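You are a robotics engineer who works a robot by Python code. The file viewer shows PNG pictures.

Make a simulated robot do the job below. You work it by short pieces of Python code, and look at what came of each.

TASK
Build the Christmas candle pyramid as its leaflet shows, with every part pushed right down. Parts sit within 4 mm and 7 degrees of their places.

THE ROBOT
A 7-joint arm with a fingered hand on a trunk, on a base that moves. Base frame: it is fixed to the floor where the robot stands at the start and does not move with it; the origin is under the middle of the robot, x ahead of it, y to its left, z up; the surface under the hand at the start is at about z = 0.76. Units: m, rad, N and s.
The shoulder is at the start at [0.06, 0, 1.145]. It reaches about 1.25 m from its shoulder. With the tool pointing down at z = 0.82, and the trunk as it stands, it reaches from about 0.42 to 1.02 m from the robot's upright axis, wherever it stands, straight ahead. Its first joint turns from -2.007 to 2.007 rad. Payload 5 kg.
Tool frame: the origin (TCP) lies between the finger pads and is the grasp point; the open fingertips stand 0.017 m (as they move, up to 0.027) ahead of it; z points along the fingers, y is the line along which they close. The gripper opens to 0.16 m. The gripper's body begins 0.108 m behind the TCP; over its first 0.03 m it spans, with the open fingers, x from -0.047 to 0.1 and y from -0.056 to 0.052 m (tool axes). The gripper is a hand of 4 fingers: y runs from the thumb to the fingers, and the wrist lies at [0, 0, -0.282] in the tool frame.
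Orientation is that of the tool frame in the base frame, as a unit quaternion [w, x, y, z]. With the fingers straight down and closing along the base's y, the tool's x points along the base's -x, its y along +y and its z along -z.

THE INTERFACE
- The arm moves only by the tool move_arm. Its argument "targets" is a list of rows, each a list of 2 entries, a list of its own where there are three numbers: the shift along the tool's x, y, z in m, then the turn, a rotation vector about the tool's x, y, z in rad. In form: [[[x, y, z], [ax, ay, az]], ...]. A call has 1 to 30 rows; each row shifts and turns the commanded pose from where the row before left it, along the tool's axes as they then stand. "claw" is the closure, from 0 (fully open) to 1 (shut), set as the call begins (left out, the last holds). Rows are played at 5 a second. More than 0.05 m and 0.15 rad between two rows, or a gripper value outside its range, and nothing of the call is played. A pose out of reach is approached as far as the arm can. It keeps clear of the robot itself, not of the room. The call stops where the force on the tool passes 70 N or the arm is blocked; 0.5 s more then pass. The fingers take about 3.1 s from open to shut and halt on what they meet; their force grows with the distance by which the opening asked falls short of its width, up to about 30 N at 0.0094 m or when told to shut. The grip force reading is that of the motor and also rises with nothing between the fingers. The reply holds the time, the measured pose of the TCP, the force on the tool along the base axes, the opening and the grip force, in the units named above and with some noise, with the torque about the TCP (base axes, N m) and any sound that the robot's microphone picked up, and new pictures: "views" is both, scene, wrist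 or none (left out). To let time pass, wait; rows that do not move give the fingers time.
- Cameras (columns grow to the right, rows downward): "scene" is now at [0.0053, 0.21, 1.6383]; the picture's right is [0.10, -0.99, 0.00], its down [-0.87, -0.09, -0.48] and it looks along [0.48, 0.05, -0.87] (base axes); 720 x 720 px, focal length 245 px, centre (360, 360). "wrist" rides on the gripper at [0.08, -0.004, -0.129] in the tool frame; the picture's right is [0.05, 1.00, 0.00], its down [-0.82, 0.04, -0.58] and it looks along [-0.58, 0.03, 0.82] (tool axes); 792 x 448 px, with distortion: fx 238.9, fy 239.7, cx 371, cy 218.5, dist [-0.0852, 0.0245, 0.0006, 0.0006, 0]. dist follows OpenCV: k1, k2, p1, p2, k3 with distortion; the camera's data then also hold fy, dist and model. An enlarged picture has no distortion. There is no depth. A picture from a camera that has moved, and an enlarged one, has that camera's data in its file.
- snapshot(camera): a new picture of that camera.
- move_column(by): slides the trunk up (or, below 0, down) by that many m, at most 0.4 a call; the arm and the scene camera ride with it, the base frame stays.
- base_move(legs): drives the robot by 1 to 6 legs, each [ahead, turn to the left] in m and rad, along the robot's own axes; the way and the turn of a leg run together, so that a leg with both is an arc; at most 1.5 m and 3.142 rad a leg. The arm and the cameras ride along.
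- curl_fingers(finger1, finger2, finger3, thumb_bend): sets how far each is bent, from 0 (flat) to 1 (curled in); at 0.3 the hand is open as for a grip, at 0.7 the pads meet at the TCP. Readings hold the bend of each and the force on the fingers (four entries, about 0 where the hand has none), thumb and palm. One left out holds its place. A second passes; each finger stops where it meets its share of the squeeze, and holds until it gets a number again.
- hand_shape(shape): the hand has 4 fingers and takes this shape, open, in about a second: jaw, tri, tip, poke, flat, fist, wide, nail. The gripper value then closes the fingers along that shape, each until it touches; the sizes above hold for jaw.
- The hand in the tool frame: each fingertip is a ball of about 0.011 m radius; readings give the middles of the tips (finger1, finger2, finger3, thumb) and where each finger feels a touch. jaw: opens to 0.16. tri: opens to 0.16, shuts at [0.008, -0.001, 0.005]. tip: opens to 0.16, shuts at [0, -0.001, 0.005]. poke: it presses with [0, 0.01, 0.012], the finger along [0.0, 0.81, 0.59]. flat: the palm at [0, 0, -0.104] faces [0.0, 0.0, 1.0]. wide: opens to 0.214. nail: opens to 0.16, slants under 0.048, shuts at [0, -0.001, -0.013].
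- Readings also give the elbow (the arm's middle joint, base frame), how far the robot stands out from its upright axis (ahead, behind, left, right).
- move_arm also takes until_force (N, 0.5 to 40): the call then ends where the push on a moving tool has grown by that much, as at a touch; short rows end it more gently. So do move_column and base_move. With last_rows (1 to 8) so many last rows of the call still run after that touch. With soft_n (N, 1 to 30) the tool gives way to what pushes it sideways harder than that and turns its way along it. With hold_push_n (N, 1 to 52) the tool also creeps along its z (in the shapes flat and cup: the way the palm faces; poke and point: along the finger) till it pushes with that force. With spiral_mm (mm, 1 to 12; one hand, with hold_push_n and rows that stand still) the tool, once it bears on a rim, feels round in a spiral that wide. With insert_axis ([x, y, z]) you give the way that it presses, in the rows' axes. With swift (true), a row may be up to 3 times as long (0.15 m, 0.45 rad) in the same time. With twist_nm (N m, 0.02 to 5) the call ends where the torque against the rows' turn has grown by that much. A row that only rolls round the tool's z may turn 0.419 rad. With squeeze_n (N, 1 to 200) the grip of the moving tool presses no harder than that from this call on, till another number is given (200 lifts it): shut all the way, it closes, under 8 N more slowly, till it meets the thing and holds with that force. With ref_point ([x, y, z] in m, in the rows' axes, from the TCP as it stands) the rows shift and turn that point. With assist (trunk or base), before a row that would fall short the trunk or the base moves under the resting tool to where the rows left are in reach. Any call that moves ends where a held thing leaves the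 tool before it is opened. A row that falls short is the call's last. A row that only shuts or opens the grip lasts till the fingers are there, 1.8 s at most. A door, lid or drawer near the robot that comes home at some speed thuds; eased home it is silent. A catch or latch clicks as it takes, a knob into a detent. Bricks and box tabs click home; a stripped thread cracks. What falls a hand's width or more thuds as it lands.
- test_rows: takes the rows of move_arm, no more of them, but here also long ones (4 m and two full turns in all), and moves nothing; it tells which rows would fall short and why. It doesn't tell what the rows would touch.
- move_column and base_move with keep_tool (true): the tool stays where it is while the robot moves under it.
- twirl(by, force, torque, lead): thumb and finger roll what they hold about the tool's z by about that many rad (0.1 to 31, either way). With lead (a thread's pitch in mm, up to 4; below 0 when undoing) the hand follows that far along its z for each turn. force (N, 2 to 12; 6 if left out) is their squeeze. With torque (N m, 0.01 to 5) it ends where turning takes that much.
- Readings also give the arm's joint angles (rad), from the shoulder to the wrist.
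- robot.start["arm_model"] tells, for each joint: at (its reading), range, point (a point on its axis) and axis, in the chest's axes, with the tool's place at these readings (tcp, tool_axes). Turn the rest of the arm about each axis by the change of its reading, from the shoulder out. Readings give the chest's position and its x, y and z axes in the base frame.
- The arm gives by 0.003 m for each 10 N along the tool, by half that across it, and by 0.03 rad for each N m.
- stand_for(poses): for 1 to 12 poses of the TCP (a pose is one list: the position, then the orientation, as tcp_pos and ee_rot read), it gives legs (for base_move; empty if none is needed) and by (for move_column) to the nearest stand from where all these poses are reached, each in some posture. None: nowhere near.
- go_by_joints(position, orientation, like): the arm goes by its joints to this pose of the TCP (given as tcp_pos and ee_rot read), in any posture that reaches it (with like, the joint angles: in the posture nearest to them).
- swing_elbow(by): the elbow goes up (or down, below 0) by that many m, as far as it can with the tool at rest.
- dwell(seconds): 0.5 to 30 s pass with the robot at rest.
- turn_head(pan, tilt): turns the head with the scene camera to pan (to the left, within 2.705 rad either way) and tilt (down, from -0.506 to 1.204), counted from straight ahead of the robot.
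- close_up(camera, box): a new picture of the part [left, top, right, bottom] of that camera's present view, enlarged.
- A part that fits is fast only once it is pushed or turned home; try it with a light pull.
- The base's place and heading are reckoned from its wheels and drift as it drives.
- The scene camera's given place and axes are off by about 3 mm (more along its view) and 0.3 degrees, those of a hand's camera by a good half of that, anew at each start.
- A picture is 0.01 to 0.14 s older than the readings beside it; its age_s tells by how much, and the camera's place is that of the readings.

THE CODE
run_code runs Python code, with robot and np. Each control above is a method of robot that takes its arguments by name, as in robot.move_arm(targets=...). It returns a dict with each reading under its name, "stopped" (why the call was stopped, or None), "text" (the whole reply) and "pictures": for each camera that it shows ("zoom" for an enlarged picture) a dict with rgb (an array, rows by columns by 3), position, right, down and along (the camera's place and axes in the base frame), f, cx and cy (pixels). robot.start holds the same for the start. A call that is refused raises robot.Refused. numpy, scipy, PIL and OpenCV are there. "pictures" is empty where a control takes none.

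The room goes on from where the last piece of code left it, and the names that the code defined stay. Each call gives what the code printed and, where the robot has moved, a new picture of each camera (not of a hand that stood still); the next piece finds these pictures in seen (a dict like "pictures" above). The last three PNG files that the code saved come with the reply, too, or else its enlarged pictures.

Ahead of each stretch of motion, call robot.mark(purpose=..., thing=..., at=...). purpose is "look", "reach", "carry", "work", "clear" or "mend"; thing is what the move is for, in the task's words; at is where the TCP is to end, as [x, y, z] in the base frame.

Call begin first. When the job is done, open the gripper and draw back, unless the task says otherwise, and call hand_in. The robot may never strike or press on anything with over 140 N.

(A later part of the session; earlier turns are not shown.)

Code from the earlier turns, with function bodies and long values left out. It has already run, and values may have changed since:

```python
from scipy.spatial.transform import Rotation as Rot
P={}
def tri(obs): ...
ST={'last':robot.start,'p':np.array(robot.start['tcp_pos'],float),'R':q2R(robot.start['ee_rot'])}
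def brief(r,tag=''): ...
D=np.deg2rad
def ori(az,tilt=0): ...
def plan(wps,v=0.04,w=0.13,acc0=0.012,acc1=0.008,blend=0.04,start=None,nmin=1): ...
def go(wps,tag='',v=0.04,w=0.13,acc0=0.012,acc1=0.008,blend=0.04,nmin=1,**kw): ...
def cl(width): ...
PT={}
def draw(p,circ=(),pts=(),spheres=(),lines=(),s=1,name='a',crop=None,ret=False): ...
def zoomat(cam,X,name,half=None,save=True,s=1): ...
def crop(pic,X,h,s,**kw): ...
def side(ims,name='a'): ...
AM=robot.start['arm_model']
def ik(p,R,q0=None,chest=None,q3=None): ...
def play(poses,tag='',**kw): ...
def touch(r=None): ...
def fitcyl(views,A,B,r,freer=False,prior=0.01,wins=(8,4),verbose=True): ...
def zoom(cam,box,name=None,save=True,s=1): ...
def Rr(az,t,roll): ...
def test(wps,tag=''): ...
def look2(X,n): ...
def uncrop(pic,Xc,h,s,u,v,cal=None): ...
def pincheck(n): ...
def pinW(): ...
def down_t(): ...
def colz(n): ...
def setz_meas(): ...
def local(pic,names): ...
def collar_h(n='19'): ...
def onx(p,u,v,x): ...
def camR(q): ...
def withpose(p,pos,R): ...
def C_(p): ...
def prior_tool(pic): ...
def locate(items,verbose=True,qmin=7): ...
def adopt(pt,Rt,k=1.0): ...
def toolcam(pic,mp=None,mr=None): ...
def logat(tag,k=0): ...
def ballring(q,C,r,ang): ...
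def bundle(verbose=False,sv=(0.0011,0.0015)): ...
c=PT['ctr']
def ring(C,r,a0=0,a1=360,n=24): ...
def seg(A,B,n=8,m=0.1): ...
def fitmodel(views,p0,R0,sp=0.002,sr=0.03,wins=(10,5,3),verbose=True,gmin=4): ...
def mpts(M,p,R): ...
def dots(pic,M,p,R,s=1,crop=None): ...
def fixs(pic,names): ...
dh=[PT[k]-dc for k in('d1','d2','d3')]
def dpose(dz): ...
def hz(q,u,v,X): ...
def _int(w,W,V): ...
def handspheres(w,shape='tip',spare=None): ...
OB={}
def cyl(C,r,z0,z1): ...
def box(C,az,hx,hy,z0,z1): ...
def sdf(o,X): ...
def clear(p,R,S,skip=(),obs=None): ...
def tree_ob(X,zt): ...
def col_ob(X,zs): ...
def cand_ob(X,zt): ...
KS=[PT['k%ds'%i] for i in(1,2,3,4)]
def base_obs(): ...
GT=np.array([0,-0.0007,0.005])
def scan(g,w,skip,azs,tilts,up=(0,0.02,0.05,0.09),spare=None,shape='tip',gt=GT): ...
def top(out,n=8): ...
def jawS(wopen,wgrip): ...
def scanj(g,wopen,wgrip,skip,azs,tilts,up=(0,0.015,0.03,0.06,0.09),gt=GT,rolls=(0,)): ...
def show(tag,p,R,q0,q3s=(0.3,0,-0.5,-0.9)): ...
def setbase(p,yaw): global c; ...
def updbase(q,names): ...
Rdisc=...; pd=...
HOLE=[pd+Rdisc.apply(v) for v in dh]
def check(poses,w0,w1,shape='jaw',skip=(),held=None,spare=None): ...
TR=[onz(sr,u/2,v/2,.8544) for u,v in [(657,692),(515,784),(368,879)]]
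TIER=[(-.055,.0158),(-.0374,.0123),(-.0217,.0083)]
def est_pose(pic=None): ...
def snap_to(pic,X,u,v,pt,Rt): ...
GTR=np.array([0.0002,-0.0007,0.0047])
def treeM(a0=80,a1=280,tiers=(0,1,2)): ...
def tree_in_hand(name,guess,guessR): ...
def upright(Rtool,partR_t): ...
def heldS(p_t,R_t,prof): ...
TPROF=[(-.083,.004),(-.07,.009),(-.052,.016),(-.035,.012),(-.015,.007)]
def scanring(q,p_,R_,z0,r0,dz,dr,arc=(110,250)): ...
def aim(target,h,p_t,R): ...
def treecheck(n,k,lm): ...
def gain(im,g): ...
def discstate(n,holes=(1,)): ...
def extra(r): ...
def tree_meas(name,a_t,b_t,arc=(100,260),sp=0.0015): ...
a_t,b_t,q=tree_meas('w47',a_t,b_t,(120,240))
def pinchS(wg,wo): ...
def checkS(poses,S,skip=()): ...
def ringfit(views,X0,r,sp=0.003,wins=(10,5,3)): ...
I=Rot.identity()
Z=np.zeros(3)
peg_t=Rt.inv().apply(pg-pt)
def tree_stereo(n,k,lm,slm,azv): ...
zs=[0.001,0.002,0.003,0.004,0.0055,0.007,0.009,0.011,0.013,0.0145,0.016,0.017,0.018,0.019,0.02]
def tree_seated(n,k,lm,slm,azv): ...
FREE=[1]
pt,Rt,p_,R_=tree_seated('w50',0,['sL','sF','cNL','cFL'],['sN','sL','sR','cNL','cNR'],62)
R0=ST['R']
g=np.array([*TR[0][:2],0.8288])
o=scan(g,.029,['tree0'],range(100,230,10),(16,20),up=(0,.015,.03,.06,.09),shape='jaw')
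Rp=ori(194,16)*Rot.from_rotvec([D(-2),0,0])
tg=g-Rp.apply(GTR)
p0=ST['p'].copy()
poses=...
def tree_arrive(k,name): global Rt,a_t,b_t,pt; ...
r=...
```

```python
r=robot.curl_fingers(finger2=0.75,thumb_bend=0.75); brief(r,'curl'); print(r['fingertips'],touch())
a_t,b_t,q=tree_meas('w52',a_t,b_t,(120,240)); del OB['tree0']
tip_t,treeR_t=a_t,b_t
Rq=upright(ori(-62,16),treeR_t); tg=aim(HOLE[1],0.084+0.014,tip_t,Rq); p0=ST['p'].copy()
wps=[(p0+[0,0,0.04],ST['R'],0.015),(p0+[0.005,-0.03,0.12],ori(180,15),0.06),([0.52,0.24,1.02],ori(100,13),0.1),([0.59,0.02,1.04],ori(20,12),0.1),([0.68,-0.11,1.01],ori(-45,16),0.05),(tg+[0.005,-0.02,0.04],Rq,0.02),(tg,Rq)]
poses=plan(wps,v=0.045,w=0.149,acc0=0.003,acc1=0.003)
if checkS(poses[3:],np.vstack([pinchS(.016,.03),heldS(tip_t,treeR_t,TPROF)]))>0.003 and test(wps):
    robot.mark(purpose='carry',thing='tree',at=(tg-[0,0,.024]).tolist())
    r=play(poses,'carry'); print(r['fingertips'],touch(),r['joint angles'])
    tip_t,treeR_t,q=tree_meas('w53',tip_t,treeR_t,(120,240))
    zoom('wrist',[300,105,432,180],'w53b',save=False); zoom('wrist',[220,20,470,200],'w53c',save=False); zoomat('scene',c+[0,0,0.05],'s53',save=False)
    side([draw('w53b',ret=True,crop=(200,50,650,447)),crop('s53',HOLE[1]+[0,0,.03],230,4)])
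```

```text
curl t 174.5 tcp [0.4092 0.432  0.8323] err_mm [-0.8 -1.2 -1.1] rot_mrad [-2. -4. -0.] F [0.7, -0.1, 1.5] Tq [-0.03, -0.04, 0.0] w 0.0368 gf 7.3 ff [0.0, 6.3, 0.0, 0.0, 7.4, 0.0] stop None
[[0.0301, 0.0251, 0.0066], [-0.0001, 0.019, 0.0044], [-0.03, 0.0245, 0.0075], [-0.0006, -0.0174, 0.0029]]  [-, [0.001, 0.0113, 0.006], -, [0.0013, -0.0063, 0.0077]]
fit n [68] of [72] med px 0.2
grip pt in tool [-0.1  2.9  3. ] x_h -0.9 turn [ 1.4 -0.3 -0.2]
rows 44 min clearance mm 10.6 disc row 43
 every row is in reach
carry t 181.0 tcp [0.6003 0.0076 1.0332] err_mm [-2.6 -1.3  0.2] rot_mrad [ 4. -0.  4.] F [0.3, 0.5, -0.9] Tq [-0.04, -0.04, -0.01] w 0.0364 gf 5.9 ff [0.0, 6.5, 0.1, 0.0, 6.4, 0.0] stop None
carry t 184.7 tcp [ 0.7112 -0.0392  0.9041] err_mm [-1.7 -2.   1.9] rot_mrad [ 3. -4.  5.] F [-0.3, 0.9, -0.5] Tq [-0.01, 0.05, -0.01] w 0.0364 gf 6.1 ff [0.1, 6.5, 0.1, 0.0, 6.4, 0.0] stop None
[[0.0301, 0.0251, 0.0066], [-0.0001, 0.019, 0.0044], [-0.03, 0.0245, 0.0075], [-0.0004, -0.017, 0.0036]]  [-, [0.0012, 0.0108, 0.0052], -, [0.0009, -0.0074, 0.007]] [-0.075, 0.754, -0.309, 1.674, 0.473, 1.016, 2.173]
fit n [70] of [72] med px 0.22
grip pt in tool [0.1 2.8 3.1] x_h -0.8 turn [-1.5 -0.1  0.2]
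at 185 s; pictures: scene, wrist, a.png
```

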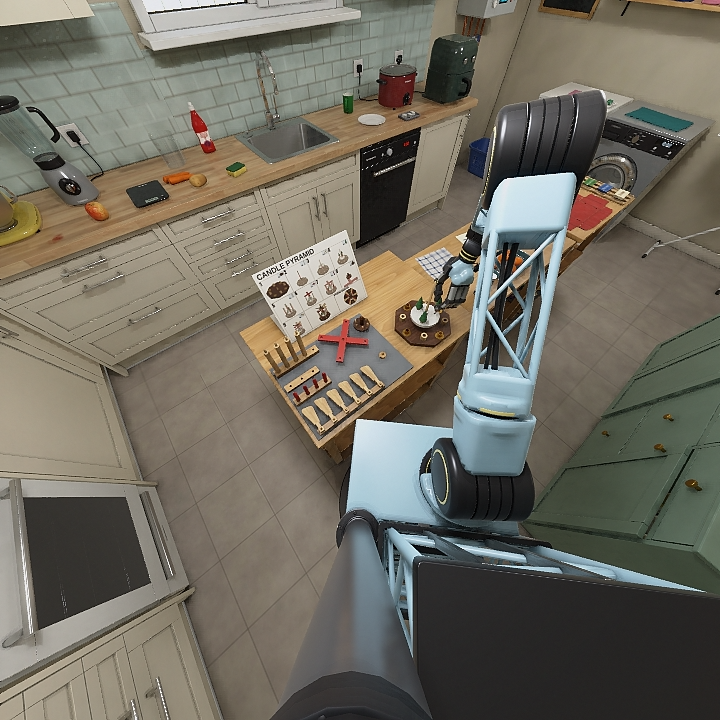

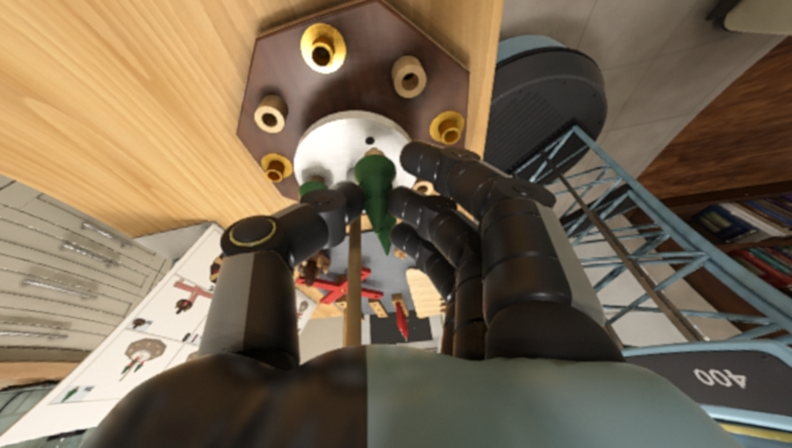

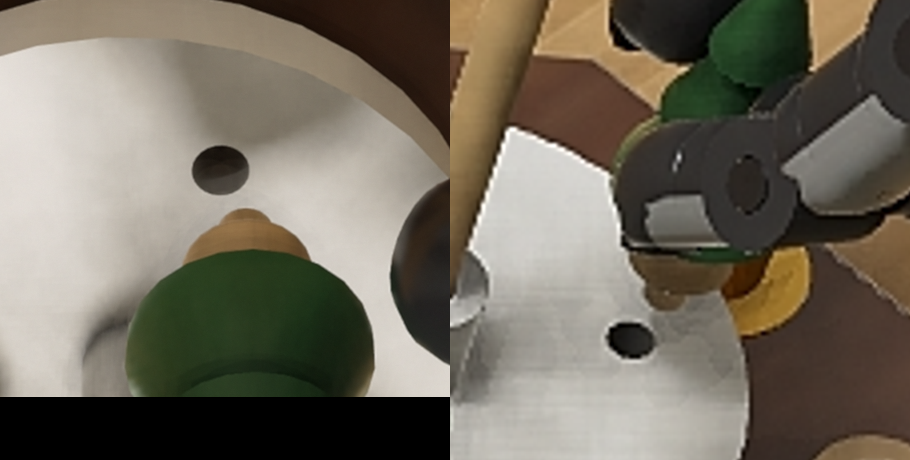

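```python
import inspect
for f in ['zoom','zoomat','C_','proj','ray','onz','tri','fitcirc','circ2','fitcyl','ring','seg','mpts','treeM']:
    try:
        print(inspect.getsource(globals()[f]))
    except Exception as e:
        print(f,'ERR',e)
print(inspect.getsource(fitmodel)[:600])
side([draw('w53b',ret=True,s=1),crop('s53',HOLE[1]+[0,0,.03],230,4)])
```

```text
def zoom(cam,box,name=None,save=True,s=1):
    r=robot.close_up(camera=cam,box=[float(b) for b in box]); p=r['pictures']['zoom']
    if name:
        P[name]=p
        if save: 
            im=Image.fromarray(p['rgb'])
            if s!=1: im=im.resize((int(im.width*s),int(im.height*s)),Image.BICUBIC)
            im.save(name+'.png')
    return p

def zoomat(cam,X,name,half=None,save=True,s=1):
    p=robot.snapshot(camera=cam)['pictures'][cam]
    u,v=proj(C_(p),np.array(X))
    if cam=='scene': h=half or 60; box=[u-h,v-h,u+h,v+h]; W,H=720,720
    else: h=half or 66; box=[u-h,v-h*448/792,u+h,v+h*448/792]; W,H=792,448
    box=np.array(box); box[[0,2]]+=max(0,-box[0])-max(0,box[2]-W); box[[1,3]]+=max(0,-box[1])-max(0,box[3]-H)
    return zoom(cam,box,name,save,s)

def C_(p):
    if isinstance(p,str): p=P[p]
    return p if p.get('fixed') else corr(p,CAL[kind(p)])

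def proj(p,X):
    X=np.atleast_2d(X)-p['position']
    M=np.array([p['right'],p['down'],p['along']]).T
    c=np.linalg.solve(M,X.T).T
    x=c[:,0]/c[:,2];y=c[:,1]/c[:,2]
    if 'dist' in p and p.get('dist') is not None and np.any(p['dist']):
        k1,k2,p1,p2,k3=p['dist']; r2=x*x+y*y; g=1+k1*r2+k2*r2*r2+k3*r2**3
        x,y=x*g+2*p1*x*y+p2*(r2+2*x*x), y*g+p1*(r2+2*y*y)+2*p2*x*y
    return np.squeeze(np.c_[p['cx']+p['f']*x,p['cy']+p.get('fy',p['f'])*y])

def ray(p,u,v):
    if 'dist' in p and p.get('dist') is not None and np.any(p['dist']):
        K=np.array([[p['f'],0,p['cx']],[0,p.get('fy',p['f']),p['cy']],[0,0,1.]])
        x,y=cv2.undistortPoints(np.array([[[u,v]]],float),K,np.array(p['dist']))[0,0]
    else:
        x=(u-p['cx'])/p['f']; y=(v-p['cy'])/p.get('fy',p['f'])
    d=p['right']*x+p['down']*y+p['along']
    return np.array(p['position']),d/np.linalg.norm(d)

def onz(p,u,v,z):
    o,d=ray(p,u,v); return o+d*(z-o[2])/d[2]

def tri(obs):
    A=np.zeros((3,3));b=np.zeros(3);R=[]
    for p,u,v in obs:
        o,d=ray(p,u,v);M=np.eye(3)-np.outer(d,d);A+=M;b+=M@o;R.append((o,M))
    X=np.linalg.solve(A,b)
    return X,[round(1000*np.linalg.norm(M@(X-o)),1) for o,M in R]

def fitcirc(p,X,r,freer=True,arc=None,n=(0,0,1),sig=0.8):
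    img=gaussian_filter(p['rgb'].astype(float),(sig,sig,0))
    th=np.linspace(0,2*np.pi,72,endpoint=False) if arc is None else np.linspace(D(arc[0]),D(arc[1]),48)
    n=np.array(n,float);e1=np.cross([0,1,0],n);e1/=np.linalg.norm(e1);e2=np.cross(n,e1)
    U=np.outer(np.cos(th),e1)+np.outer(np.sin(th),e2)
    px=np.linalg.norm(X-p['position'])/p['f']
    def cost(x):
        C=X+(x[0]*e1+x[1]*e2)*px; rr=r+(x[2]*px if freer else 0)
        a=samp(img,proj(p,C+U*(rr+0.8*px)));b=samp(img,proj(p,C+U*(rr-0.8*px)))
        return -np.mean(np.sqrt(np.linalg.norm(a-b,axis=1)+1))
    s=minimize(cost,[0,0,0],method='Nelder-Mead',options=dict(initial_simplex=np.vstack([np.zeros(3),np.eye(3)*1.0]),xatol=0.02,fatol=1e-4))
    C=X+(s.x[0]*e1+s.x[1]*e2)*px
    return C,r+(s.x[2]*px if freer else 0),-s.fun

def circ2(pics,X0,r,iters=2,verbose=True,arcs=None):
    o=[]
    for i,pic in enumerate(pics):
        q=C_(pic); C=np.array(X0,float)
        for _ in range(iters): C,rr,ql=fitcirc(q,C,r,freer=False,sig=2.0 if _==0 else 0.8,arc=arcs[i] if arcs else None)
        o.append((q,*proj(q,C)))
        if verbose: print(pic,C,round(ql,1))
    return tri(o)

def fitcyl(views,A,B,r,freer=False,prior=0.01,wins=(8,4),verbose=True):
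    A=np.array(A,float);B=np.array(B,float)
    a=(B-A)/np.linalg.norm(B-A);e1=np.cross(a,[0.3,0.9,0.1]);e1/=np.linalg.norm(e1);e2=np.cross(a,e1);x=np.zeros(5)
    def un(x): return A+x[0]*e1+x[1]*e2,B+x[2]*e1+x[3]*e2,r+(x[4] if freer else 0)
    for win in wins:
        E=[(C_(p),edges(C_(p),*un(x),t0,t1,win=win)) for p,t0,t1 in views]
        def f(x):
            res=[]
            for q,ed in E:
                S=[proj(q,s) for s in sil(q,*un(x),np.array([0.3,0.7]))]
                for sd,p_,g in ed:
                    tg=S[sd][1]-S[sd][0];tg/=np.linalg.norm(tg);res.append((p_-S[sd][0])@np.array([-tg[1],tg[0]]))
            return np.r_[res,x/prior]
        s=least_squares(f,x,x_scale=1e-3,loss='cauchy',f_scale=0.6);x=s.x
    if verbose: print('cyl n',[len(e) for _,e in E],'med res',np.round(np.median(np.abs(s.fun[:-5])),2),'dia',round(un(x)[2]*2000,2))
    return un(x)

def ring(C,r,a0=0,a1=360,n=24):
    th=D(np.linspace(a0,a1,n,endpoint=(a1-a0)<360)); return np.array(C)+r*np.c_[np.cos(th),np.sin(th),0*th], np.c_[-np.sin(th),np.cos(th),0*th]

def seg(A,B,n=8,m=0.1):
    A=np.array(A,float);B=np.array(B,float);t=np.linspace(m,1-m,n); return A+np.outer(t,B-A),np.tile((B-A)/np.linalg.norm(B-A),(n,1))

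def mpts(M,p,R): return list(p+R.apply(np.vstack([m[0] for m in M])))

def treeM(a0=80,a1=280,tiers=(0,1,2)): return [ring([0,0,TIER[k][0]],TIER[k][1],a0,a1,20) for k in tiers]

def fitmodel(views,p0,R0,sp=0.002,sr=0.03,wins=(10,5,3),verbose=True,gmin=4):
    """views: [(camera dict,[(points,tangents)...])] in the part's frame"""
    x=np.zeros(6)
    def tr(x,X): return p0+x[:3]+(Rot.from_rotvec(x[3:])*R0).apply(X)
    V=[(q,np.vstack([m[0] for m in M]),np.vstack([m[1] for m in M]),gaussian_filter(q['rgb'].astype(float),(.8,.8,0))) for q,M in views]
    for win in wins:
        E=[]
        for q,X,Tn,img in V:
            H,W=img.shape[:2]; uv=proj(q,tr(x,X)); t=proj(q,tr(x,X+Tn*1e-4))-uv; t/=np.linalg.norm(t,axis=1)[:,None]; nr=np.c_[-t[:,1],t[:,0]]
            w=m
at 185 s; pictures: a.png
```

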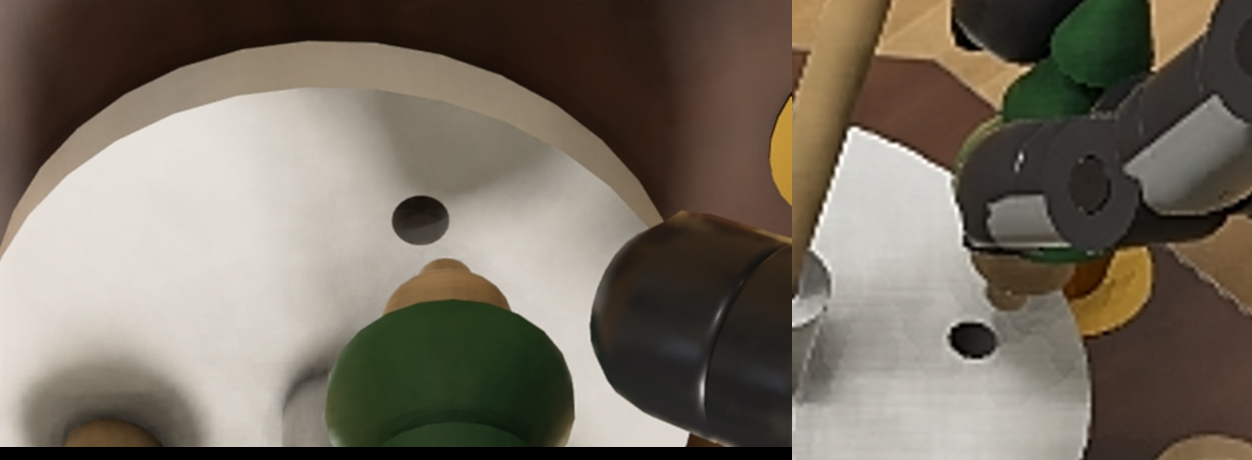

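```python
print(fixs('s53',['sN','sL','cNL','cNR']))
pt,Rt=locate([('w53c',['sF','sR','cFR','cNR','cFL']),('w53b',[]),('w53',[])])
hole=ringfit([('w53b',(0,360)),('s53',(0,360))],HOLE[1],.0041,wins=(20,10,5,3)); print('hole',hole,np.round(1000*(hole-HOLE[1]),1))
pg0,res=tri([(C_('w53b'),446,283),(C_('s53'),*uncrop('s53',HOLE[1]+[0,0,.03],230,4,215,294))]); print(pg0,res)
pg=ringfit([('w53b',(-62-60,-62+60)),('s53',(110,250))],pg0,.0038,sp=.001,wins=(5,3)); print('peg',pg,np.round(1000*(pg-hole),1))
up=(Rt*treeR_t).apply([0,0,1]); print('up',up, 'tip model',pt+Rt.apply(tip_t), 'peg from tip',pt+Rt.apply(tip_t)-up*(0.9016-0.817))
print(TIER)
M=[ring(pg,.0038),ring(pg+up*.0256,.0158),ring(hole,.0041)]
side([dots('w53b',M,Z,I,s=2,crop=(hole,260)),dots('s53',M,Z,I,s=8,crop=(hole,260))])
```

```text
[[-0.2, 0.3], [-0.3, 0.3], [-0.2, 0.4], [-0.3, 0.3]]
locate ['sF', 'sR', 'cFR', 'cNR', 'cFL'] maxres 0.3 true [ 0.7129 -0.0392  0.9034] -reading [ 1.7 -0.  -0.7] -cmd [-0.1 -2.   1.3] [ 3. -5.  4.]
hole [ 0.7102 -0.0374  0.8281] [0.3 0.5 1. ]
[ 0.7076 -0.0389  0.8433] [np.float64(0.0), np.float64(0.0)]
peg [ 0.7078 -0.0391  0.8434] [-2.3 -1.8 15.3]
up [0.0194 0.0073 0.9998] tip model [ 0.7104 -0.0397  0.9262] peg from tip [ 0.7087 -0.0403  0.8416]
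[(-0.055, 0.0158), (-0.0374, 0.0123), (-0.0217, 0.0083)]
at 185 s; pictures: a.png
```

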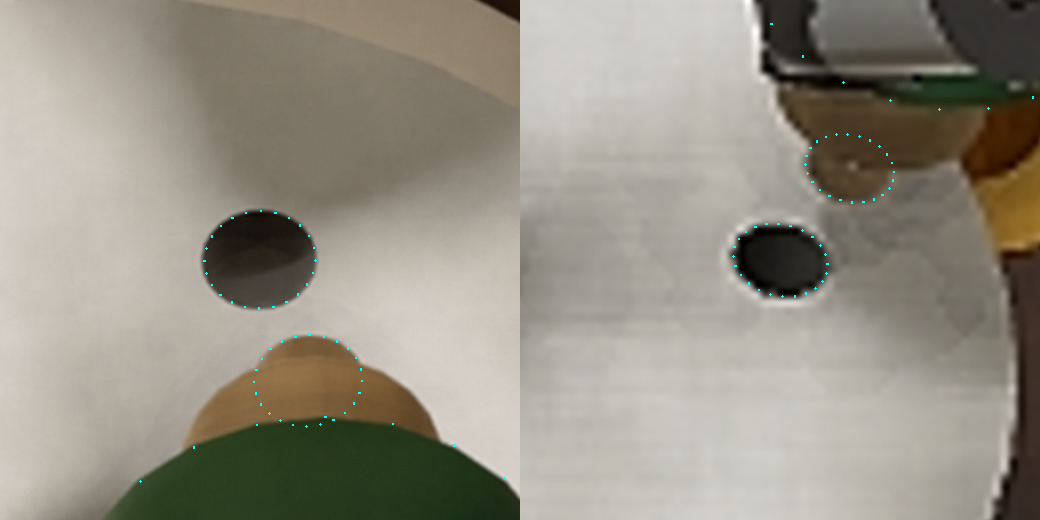

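```python
HOLE[1]=hole.copy()
peg_t=Rt.inv().apply(pg-pt); print('peg_t',peg_t)
adopt(pt,Rt,.6)
Rn=upright(ST['R'],treeR_t); pn=aim(HOLE[1],.003,peg_t,Rn)
robot.mark(purpose='carry',thing='tree',at=aim(HOLE[1],-.010,peg_t,Rn).tolist())
go([(pn,Rn)],'tree0 near',v=0.006,acc0=.003,acc1=.002)
zoom('wrist',[300,105,432,180],'w54b',save=False); zoom('wrist',[220,20,470,200],'w54c',save=False); zoomat('scene',c+[0,0,0.05],'s54',save=False); fixs('s54',['sN','sL','cNL','cNR'])
pt,Rt=locate([('w54c',['sF','sR','cFR','cNR','cFL']),('w54b',[])]); pg=pt+Rt.apply(peg_t)
pg2=ringfit([('w54b',(-62-60,-62+60)),('s54',(110,250))],pg,.0038,sp=.0007,wins=(5,3))
hole=ringfit([('w54b',(-62-70,-62+70)),('s54',(100,240))],HOLE[1],.0041,sp=0.0004,wins=(4,3))
print('peg resid',np.round(1000*(pg2-pg),1),'hole moved',np.round(1000*(hole-HOLE[1]),1),'peg-hole',np.round(1000*(pg-hole),1),np.round(1000*(pg2-hole),1))
M=[ring(pg2,.0038),ring(hole,.0041)]
side([dots('w54b',M,Z,I,s=2,crop=(hole,160)),crop('w54b',hole,160,2),dots('s54',M,Z,I,s=8,crop=(hole,160)),crop('s54',hole,160,8)])
```

```text
peg_t [0.0143 0.0013 0.0585]
tree0 near t 186.0 tcp [ 0.7126 -0.0388  0.8914] err_mm [-1.4 -0.9  0.1] rot_mrad [-6.  1. -6.] F [0.1, -0.3, 0.5] Tq [0.02, 0.0, 0.01] w 0.0364 gf 6.3 ff [0.0, 6.4, 0.0, 0.0, 6.3, 0.0] stop None
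locate ['sF', 'sR', 'cFR', 'cFL'] maxres 0.2 true [ 0.7147 -0.0391  0.8912] -reading [ 2.1 -0.3 -0.2] -cmd [ 0.7 -1.3 -0.1] [-5.  1. -5.]
peg resid [-0.1  0.2 -0.4] hole moved [ 0.1  0.  -0.1] peg-hole [ 0.5 -1.6  3. ] [ 0.5 -1.4  2.6]
at 186 s; pictures: scene, wrist, a.png
```

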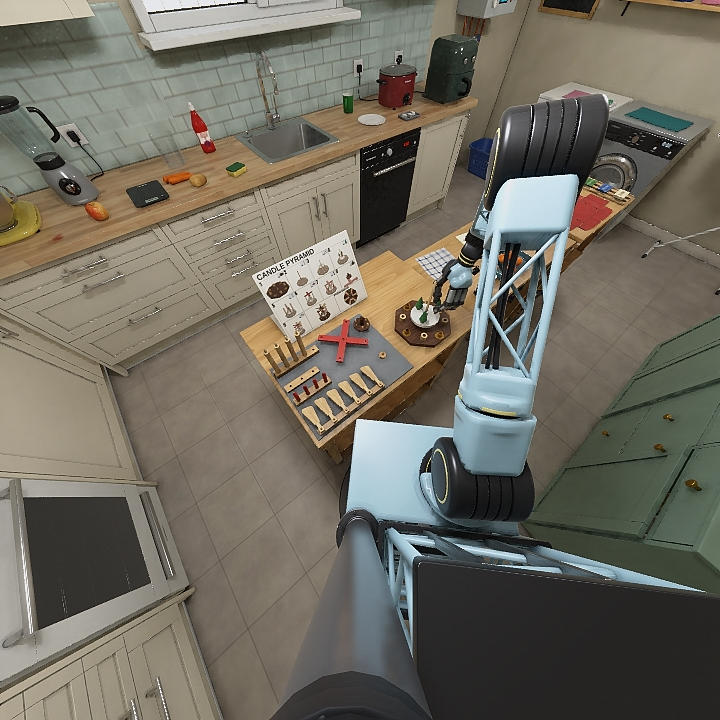

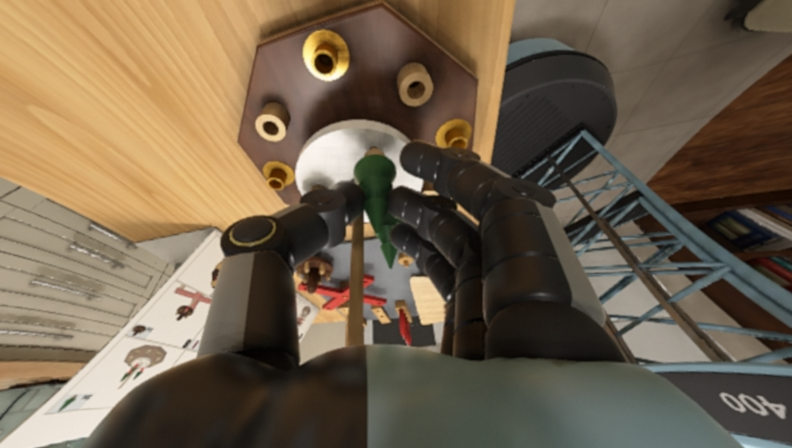

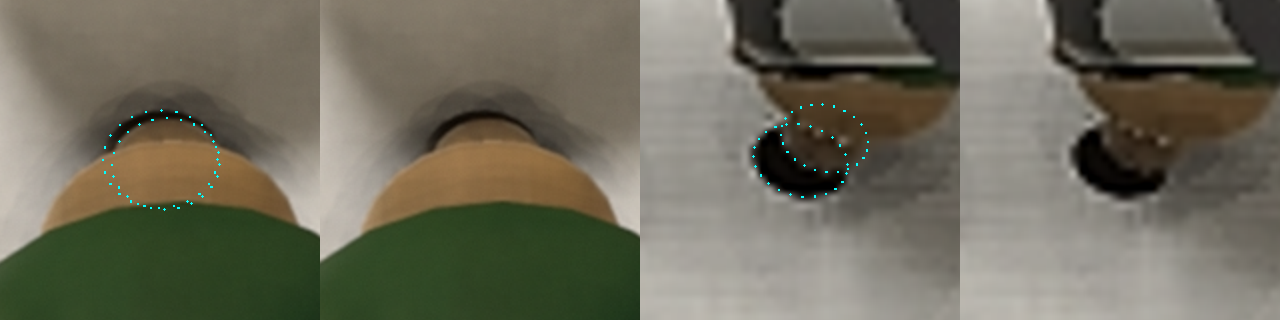

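```python
p0=ST['p'].copy(); R0_=ST['R']; d=np.array([-0.0005,0.0015,0])
poses=[(p0+d*.7+[0,0,-.0005],R0_),(p0+d+[0,0,-.001],R0_),(p0+d+[0,0,-.002],R0_),(p0+d+[0,0,-.003],R0_),(p0+d+[0,0,-.004],R0_)]+[(p0+d+[0,0,-z],R0_) for z in(.006,.008,.010,.012,.0135,.015,.016)]
r=play(poses,'tree0 in',until_force=3); print(np.round(1000*(ST['p']-p0),1),touch())
FREE=[]
pt,Rt,p_,R_=tree_seated('w55',1,['sF','sR','cFR','cNR','cFL'],['sN','sL','cNL','cNR'],-62)
```

```text
tree0 in t 189.1 tcp [ 0.7139 -0.0364  0.877 ] err_mm [ 0.4 -0.   0. ] rot_mrad [-6.  1. -6.] F [0.1, -1.0, 1.3] Tq [0.04, -0.01, 0.04] w 0.0364 gf 7.2 ff [0.0, 7.0, 0.0, 0.0, 6.9, 0.0] stop stopped in row 12: the force on the tool changed by as much as was asked; the commanded pose now lies on the row's line, as far along as the tool got
[ -0.5   1.5 -14.3]  [-, [0.0005, 0.0108, 0.0058], -, [0.0014, -0.0068, 0.0054]]
locate ['sF', 'cFR'] maxres 0.2 true [ 0.7152 -0.0371  0.8766] -reading [ 1.3 -0.7 -0.4] -cmd [ 1.7 -0.8 -0.4] [-5.  0. -6.]
disc [-0.1 -0.9 24.5] [ 2.4  0.6 -3.4] peg end in disc [ 1.7  1.8 -9.3]
at 189 s; pictures: scene, wrist, a.png
```

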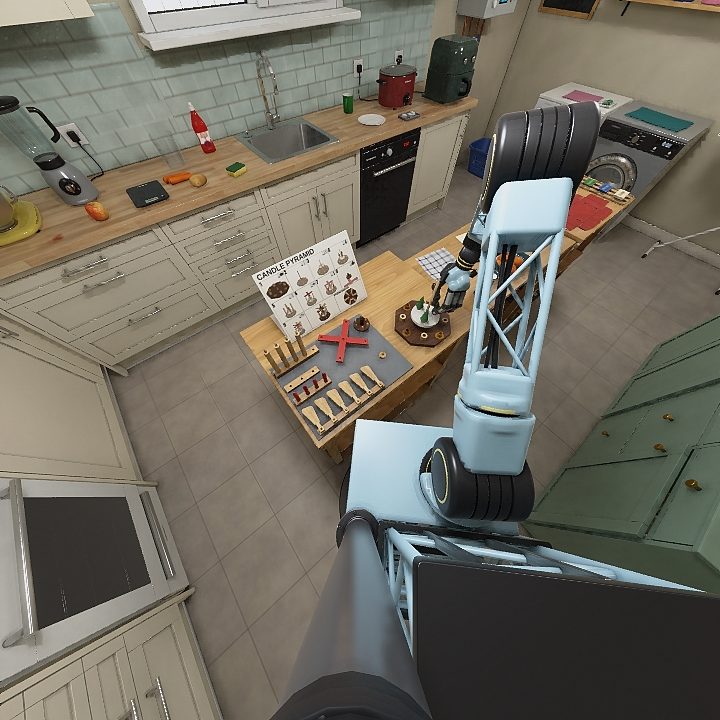

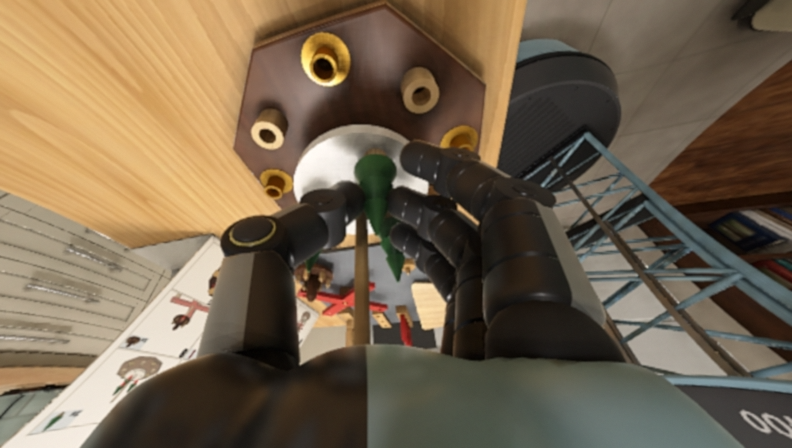

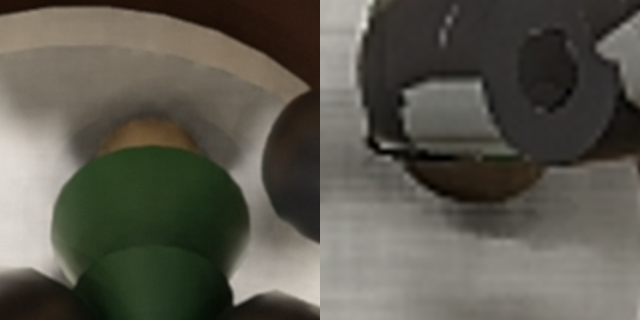

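```python
zoom('scene',[250,225,375,350],'leaf2',s=1.5)
zoomat('scene',[.42,.49,.86],'cols2',half=45,s=1.3)
print(KS,GT,GTR, AM['range'])
print(ST['last']['text'])
```

```text
[array([0.4776, 0.4773, 0.9362]), array([0.4495, 0.5058, 0.9362]), array([0.4214, 0.5343, 0.9362]), array([0.3933, 0.5629, 0.9362])] [ 0.     -0.0007  0.005 ] [ 0.0002 -0.0007  0.0047] [[-1.95477, 1.95477], [-0.31416, 2.70526], [-2.56563, 2.56563], [0.03491, 2.56563], [-2.86234, 2.86234], [-2.00713, 2.00713], [-3.00197, 3.00197]]
time: 189.1
tcp_pos: [0.7139, -0.0364, 0.877]
ee_rot: [-0.056, 0.847, -0.514, -0.125]
force: [0.1, -1.0, 1.3]
wrist_torque: [0.04, -0.01, 0.04]
width: 0.0364
grasp_force: 7.2
shape: fingers
bend: [0.63, 0.67, 0.63, 0.67]
finger forces: [0.0, 7.0, 0.0, 0.0, 6.9, 0.0]
fingertips: [[0.0301, 0.0251, 0.0066], [-0.0001, 0.0194, 0.0041], [-0.03, 0.0245, 0.0075], [-0.0004, -0.017, 0.0036]]
touch: [-, [0.0005, 0.0108, 0.0058], -, [0.0014, -0.0068, 0.0054]]
joint angles: [-0.056, 0.784, -0.278, 1.684, 0.485, 0.953, 2.162]
elbow: [0.4428, 0.0104, 1.4687]
joints allow a turn about the tool's z of: [1.222, -6.283]
trunk travel left (down, up): [-0.499, 0.491]
robot x, y, heading: [0.0049, 0.0022, 0.001]
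stands out: [0.825, 0.31, 0.35, 0.35]
chest position: [0.0002, 0.0011, 1.1444]
chest axes: [[1.0, 0.0, -0.0001], [0.0, 1.0, 0.0], [0.0001, 0.0, 1.0]]
head pan, tilt: [0.101, 1.065]
stopped in row 12: the force on the tool changed by as much as was asked; the commanded pose now lies on the row's line, as far along as the tool got
at 189 s; pictures: leaf2.png, cols2.png
```

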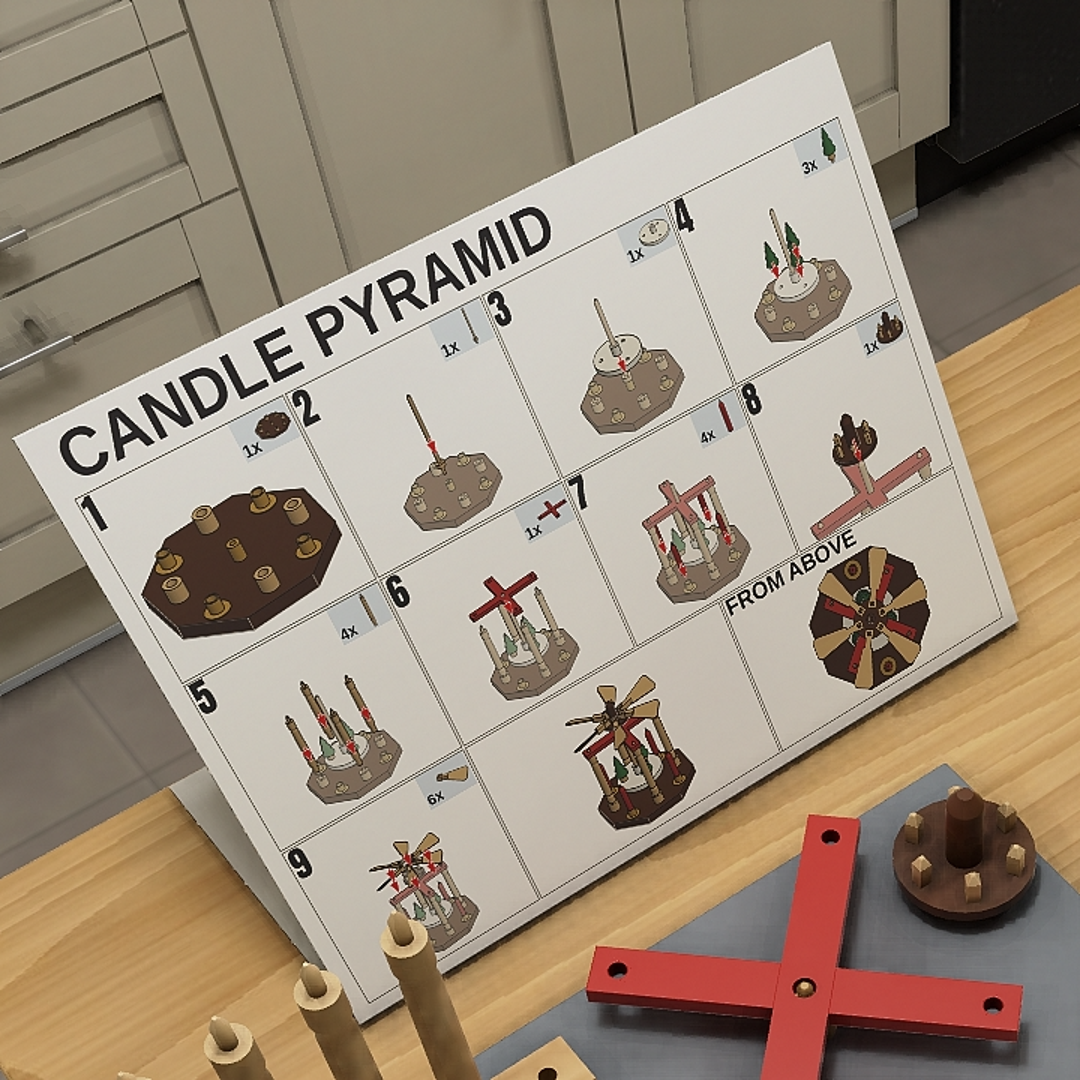

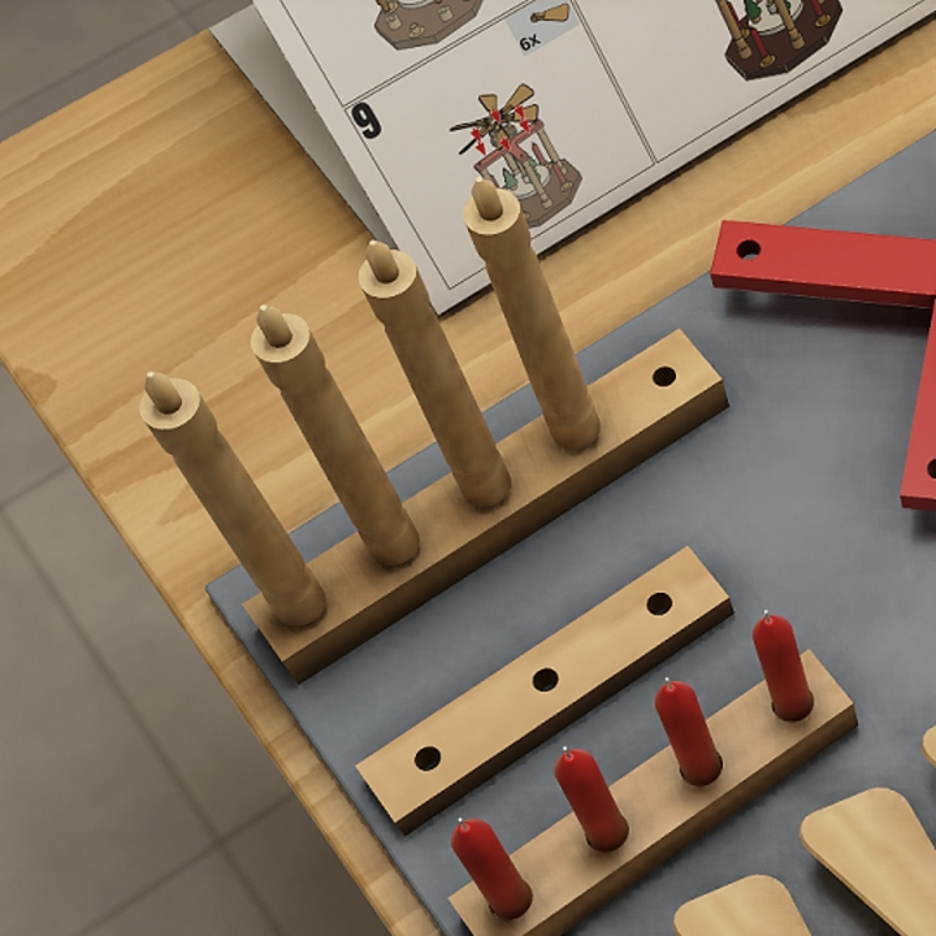

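```python
OB['ptree0']=tree_ob(HOLE[1],.9016)
for k in range(4):
    out=scanj(KS[k]-[0,0,.010],.034,.019,[f'col{j}' for j in range(k+1)],range(75,181,15),(0,8,14))
    print(k,top(out,12))
    print('   ',{a:round(out[a,8][0]*1000) for a in range(75,181,15)})
for s_ in('sF','sR','sL','sN'):
    out=scanj(PT[s_]+[0,0,.1462-.010],.034,.019,[],range(30,151,15),(0,8,14))
    print(s_,[{a:round(out[a,t][0]*1000) for a in range(30,151,15)} for t in(8,14)])
```

```text
0 (105, 0):13col1 (105, 8):12col1 (105, 14):10col1 (90, 0):6col1 (120, 14):5col1 (120, 8):5col1 (120, 0):5col1 (90, 8):4col1 (90, 14):3col1 (75, 0):-2col1 (135, 14):-3col1 (75, 8):-3col1
    {75: -3, 90: 4, 105: 12, 120: 5, 135: -4, 150: -11, 165: -16, 180: -18}
1 (105, 0):13col2 (105, 8):12col2 (105, 14):10col2 (90, 0):6col2 (120, 14):5col2 (120, 8):5col2 (120, 0):5col2 (90, 8):5col2 (90, 14):3col2 (75, 0):-2col2 (135, 14):-3col2 (75, 8):-3col2
    {75: -3, 90: 5, 105: 12, 120: 5, 135: -4, 150: -11, 165: -16, 180: -18}
2 (105, 0):13col3 (105, 8):12col3 (105, 14):10col3 (90, 0):6col3 (120, 14):5col3 (120, 8):5col3 (120, 0):5col3 (90, 8):5col3 (90, 14):3col3 (75, 0):-2col3 (135, 14):-3col3 (75, 8):-3col3
    {75: -3, 90: 5, 105: 12, 120: 5, 135: -4, 150: -11, 165: -16, 180: -18}
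3 (75, 0):121racks (180, 0):121cand2 (90, 0):121cand3 (75, 8):119racks (90, 8):119racks (180, 8):118racks (165, 8):117cand3 (165, 0):117cand3 (105, 0):117cand3 (105, 8):116cand3 (75, 14):116racks (90, 14):115racks
    {75: 119, 90: 119, 105: 116, 120: 115, 135: 115, 150: 115, 165: 117, 180: 118}
sF [{30: 38, 45: 35, 60: 33, 75: 19, 90: 9, 105: 9, 120: 19, 135: 31, 150: 32}, {30: 38, 45: 35, 60: 35, 75: 23, 90: 11, 105: 6, 120: 14, 135: 24, 150: 23}]
sR [{30: 19, 45: 31, 60: 32, 75: 28, 90: 23, 105: 20, 120: 17, 135: 8, 150: 8}, {30: 14, 45: 24, 60: 23, 75: 26, 90: 21, 105: 18, 120: 8, 135: 4, 150: 7}]
sL [{30: 16, 45: 24, 60: 32, 75: 33, 90: 35, 105: 39, 120: 44, 135: 48, 150: 33}, {30: 20, 45: 27, 60: 35, 75: 36, 90: 38, 105: 42, 120: 46, 135: 51, 150: 39}]
sN [{30: 17, 45: 8, 60: 8, 75: 19, 90: 20, 105: 16, 120: 16, 135: 24, 150: 28}, {30: 8, 45: 4, 60: 7, 75: 17, 90: 21, 105: 17, 120: 20, 135: 27, 150: 30}]
at 189 s; pictures: none, as the robot has not moved
```

```python
p0=ST['p'].copy(); R0_=ST['R']
Rk=ori(105,10); gk=KS[0]-[0,0,.010]-Rk.apply(GT)
rel=[(p0+[0,0,z],R0_) for z in(.0008,.0015,.002,.003)]
wps=[(p0+[0,0,.05],R0_),(np.array([.675,-.045,1.0]),ori(-45,12)),(np.array([.59,.10,1.045]),ori(15,8)),(gk+[.015,-.05,.095],ori(95,10)),(gk+[0,0,.07],Rk),(gk+[0,0,.042],Rk)]
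poses=rel+plan(wps,v=.048,w=.145,start=rel[-1],acc0=.008,blend=.05)
check(poses[:14],.034,.034,skip=('ptree0',)); check(poses[9:],.034,.034)
print(len(poses)); q=None
for p_,R_ in poses[::4]+poses[-1:]:
    q,e=ik(p_,R_,q); print(np.round(p_,3),np.round(q,2),round(e,4))
```

```text
rows 14 min clearance mm -10.6 shaft row 9
rows 23 min clearance mm -10.6 shaft row 0
32
[ 0.714 -0.036  0.878] [-0.05  0.78 -0.28  1.68  0.49  0.96  2.15] 0.0
[ 0.713 -0.036  0.885] [-0.05  0.77 -0.28  1.68  0.48  0.97  2.16] 0.0
[ 0.693 -0.041  0.966] [-0.07  0.63 -0.28  1.73  0.37  1.03  2.09] 0.0
[0.64  0.014 1.018] [-0.21  0.47 -0.28  1.86  0.22  1.02  1.74] 0.0
[0.593 0.1   1.041] [-0.42  0.36 -0.28  1.96  0.11  0.98  1.44] 0.0
[0.553 0.225 1.038] [-0.69  0.37 -0.28  1.96  0.05  0.97  1.17] 0.0
[0.513 0.361 1.03 ] [-0.95  0.43 -0.28  1.88  0.01  0.97  0.88] 0.0
[0.482 0.465 1.005] [-1.11  0.53 -0.28  1.78 -0.    0.95  0.63] 0.0
[0.478 0.478 0.973] [-1.12  0.58 -0.28  1.78  0.01  0.9   0.61] 0.0
at 189 s; pictures: none, as the robot has not moved
```

```python
print(clear(p0,R0_,handspheres(.034,'jaw'),skip=('ptree0','disc')), [round(clear(p0+[0,0,z],R0_,handspheres(.034,'jaw'),skip=('ptree0','disc','ptree1','ptree2'))[0]*1000) for z in(0,.02,.04,.06,.08,.1,.12,.14)])
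wps=[(p0+[0,0,.045],R0_),(np.array([.712,-.055,.99]),ori(-55,14)),(np.array([.675,-.04,1.06]),ori(-30,10)),(np.array([.58,.15,1.06]),ori(30,8)),(gk+[.015,-.05,.095],ori(95,10)),(gk+[0,0,.07],Rk),(gk+[0,0,.042],Rk)]
poses=rel+plan(wps,v=.048,w=.145,start=rel[-1],acc0=.008,blend=.05)
print([ (round(clear(p,R,handspheres(.034,'jaw'),skip=('ptree0',))[0]*1000)) for p,R in poses],len(poses))
```

```text
(np.float64(0.014981486041841205), 'shaft') [15, 16, 18, 18, 18, 18, 18, 19]
[15, 15, 15, 15, 15, 16, 20, 25, 28, 20, 7, 16, 28, 43, 36, 44, 66, 90, 118, 150, 182, 204, 200, 175, 144, 116, 87, 69, 48, 38, 28, 19, 16] 33
at 189 s; pictures: none, as the robot has not moved
```

```python
wps=[(p0+[0,0,.045],R0_),(np.array([.712,-.058,1.0]),ori(-57,14)),(np.array([.672,-.048,1.068]),ori(-32,10)),(np.array([.58,.15,1.06]),ori(30,8)),(gk+[.015,-.05,.095],ori(95,10)),(gk+[0,0,.07],Rk),(gk+[0,0,.042],Rk)]
poses=plan(wps,v=.048,w=.145,start=rel[-1],acc0=.008,blend=.05)
cs=[ (round(clear(p,R,handspheres(.034,'jaw'),skip=('ptree0',))[0]*1000)) for p,R in poses]; print(cs,len(poses))
assert min(cs)>=12 and len(poses)<=30
robot.mark(purpose='clear',thing='tree',at=(p0+[0,0,.05]).tolist())
play(rel,'release',claw=cl(.034))
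robot.mark(purpose='reach',thing='column',at=gk.tolist())
play(poses,'to col0')
zoom('wrist',[240,20,500,167+60],'w56',save=True); zoomat('scene',c+[0,0,0.05],'s56',s=1.2)
```

```text
[15, 17, 20, 25, 31, 25, 16, 25, 34, 47, 43, 45, 63, 87, 112, 144, 176, 205, 200, 179, 148, 119, 90, 71, 49, 38, 29, 19, 16] 29
release t 191.4 tcp [ 0.7125 -0.0385  0.8797] err_mm [-1.  -2.1 -0.3] rot_mrad [-6.  1. -6.] F [0.1, 0.2, -0.3] Tq [0.04, 0.0, -0.05] w 0.0344 gf 0.1 ff [0.0, 0.0, 0.1, 0.0, 0.0, 0.0] stop None
to col0 t 197.9 tcp [0.4788 0.4788 0.9738] err_mm [0.8 0.5 0.7] rot_mrad [ 1.  4. -4.] F [0.5, 0.1, -0.6] Tq [0.02, -0.04, -0.01] w 0.0344 gf 0.1 ff [0.0, 0.0, 0.0, 0.0, 0.0, 0.0] stop None
at 198 s; pictures: scene, wrist, w56.png, s56.png
```

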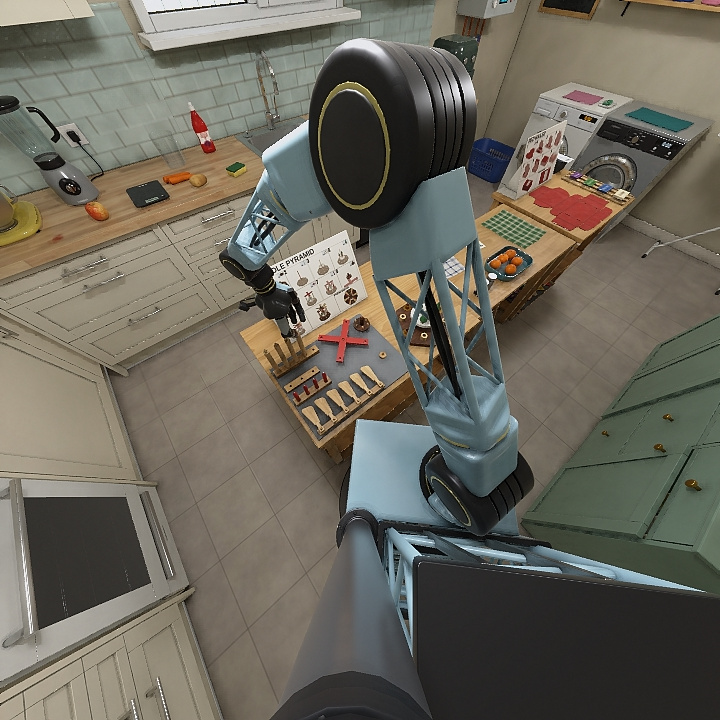

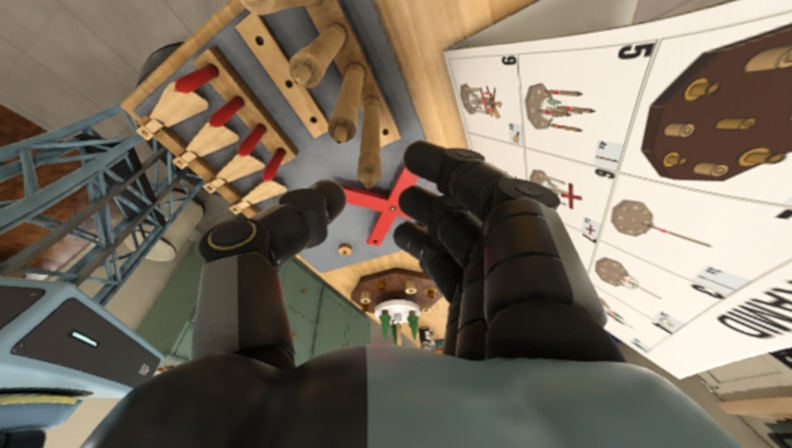

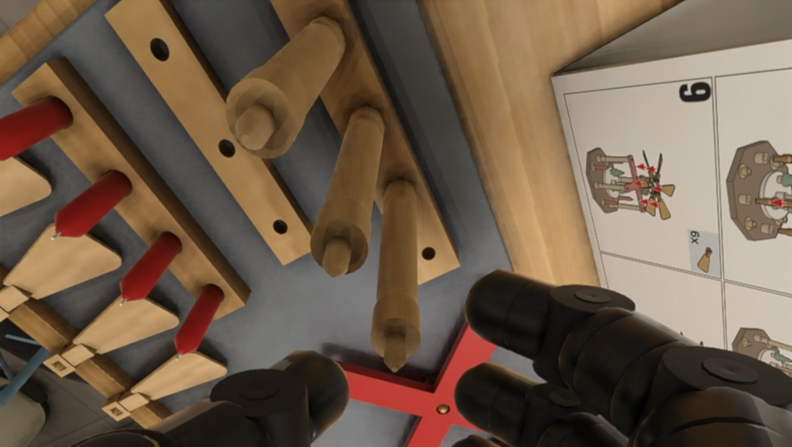

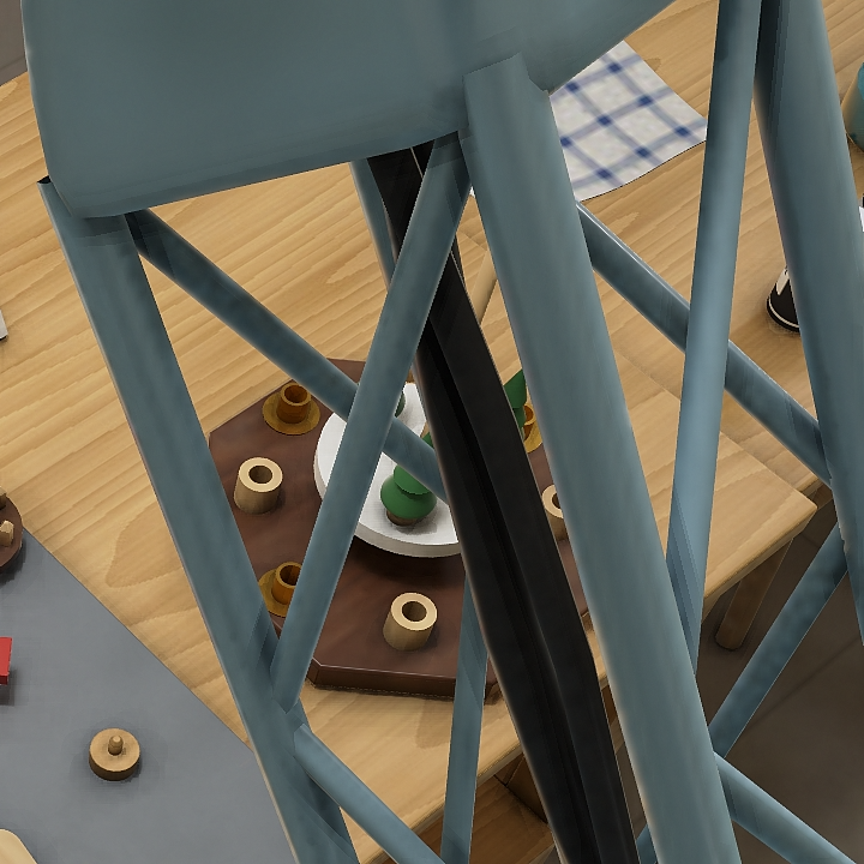

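```python
zoom('wrist',[300,115,432,190],'w56b',save=False); zoom('wrist',[335,270,467,345],'w56t',s=1.3); zoom('wrist',[450,40,670,164],'w56l',s=1.3)
pt,Rt=locate([('w56',['k1s','k2s','k3s','xC']),('w56b',['k1s','k2s'])])
A,B,rr=fitcyl([('w56b',.05,.95)],KS[0]-[0,0,.11],KS[0]-[0,0,.03],.009,prior=.002); print(A,B,rr)
k1=ringfit([('w56b',(0,360))],KS[0],.0095,sp=.001,wins=(6,3)); print(np.round(1000*(k1-KS[0]),1))
dots('w56b',[ring(KS[0],.0095),ring(KS[1],.0095),ring(KS[0]+[0,0,.012],.004)],Z,I,s=1.5).save('a.png')
```

```text
locate [] maxres None true [0.4787 0.4794 0.9743] -reading [-0.1  0.6  0.5] -cmd [0.7 1.1 1.2] [ 0.  4. -5.]
cyl n [56] med res 0.07 dia 18.0
[0.4763 0.4802 0.8262] [0.4784 0.473  0.9062] 0.009
[-0.5  0.6  1.4]
at 198 s; pictures: w56t.png, w56l.png, a.png
```

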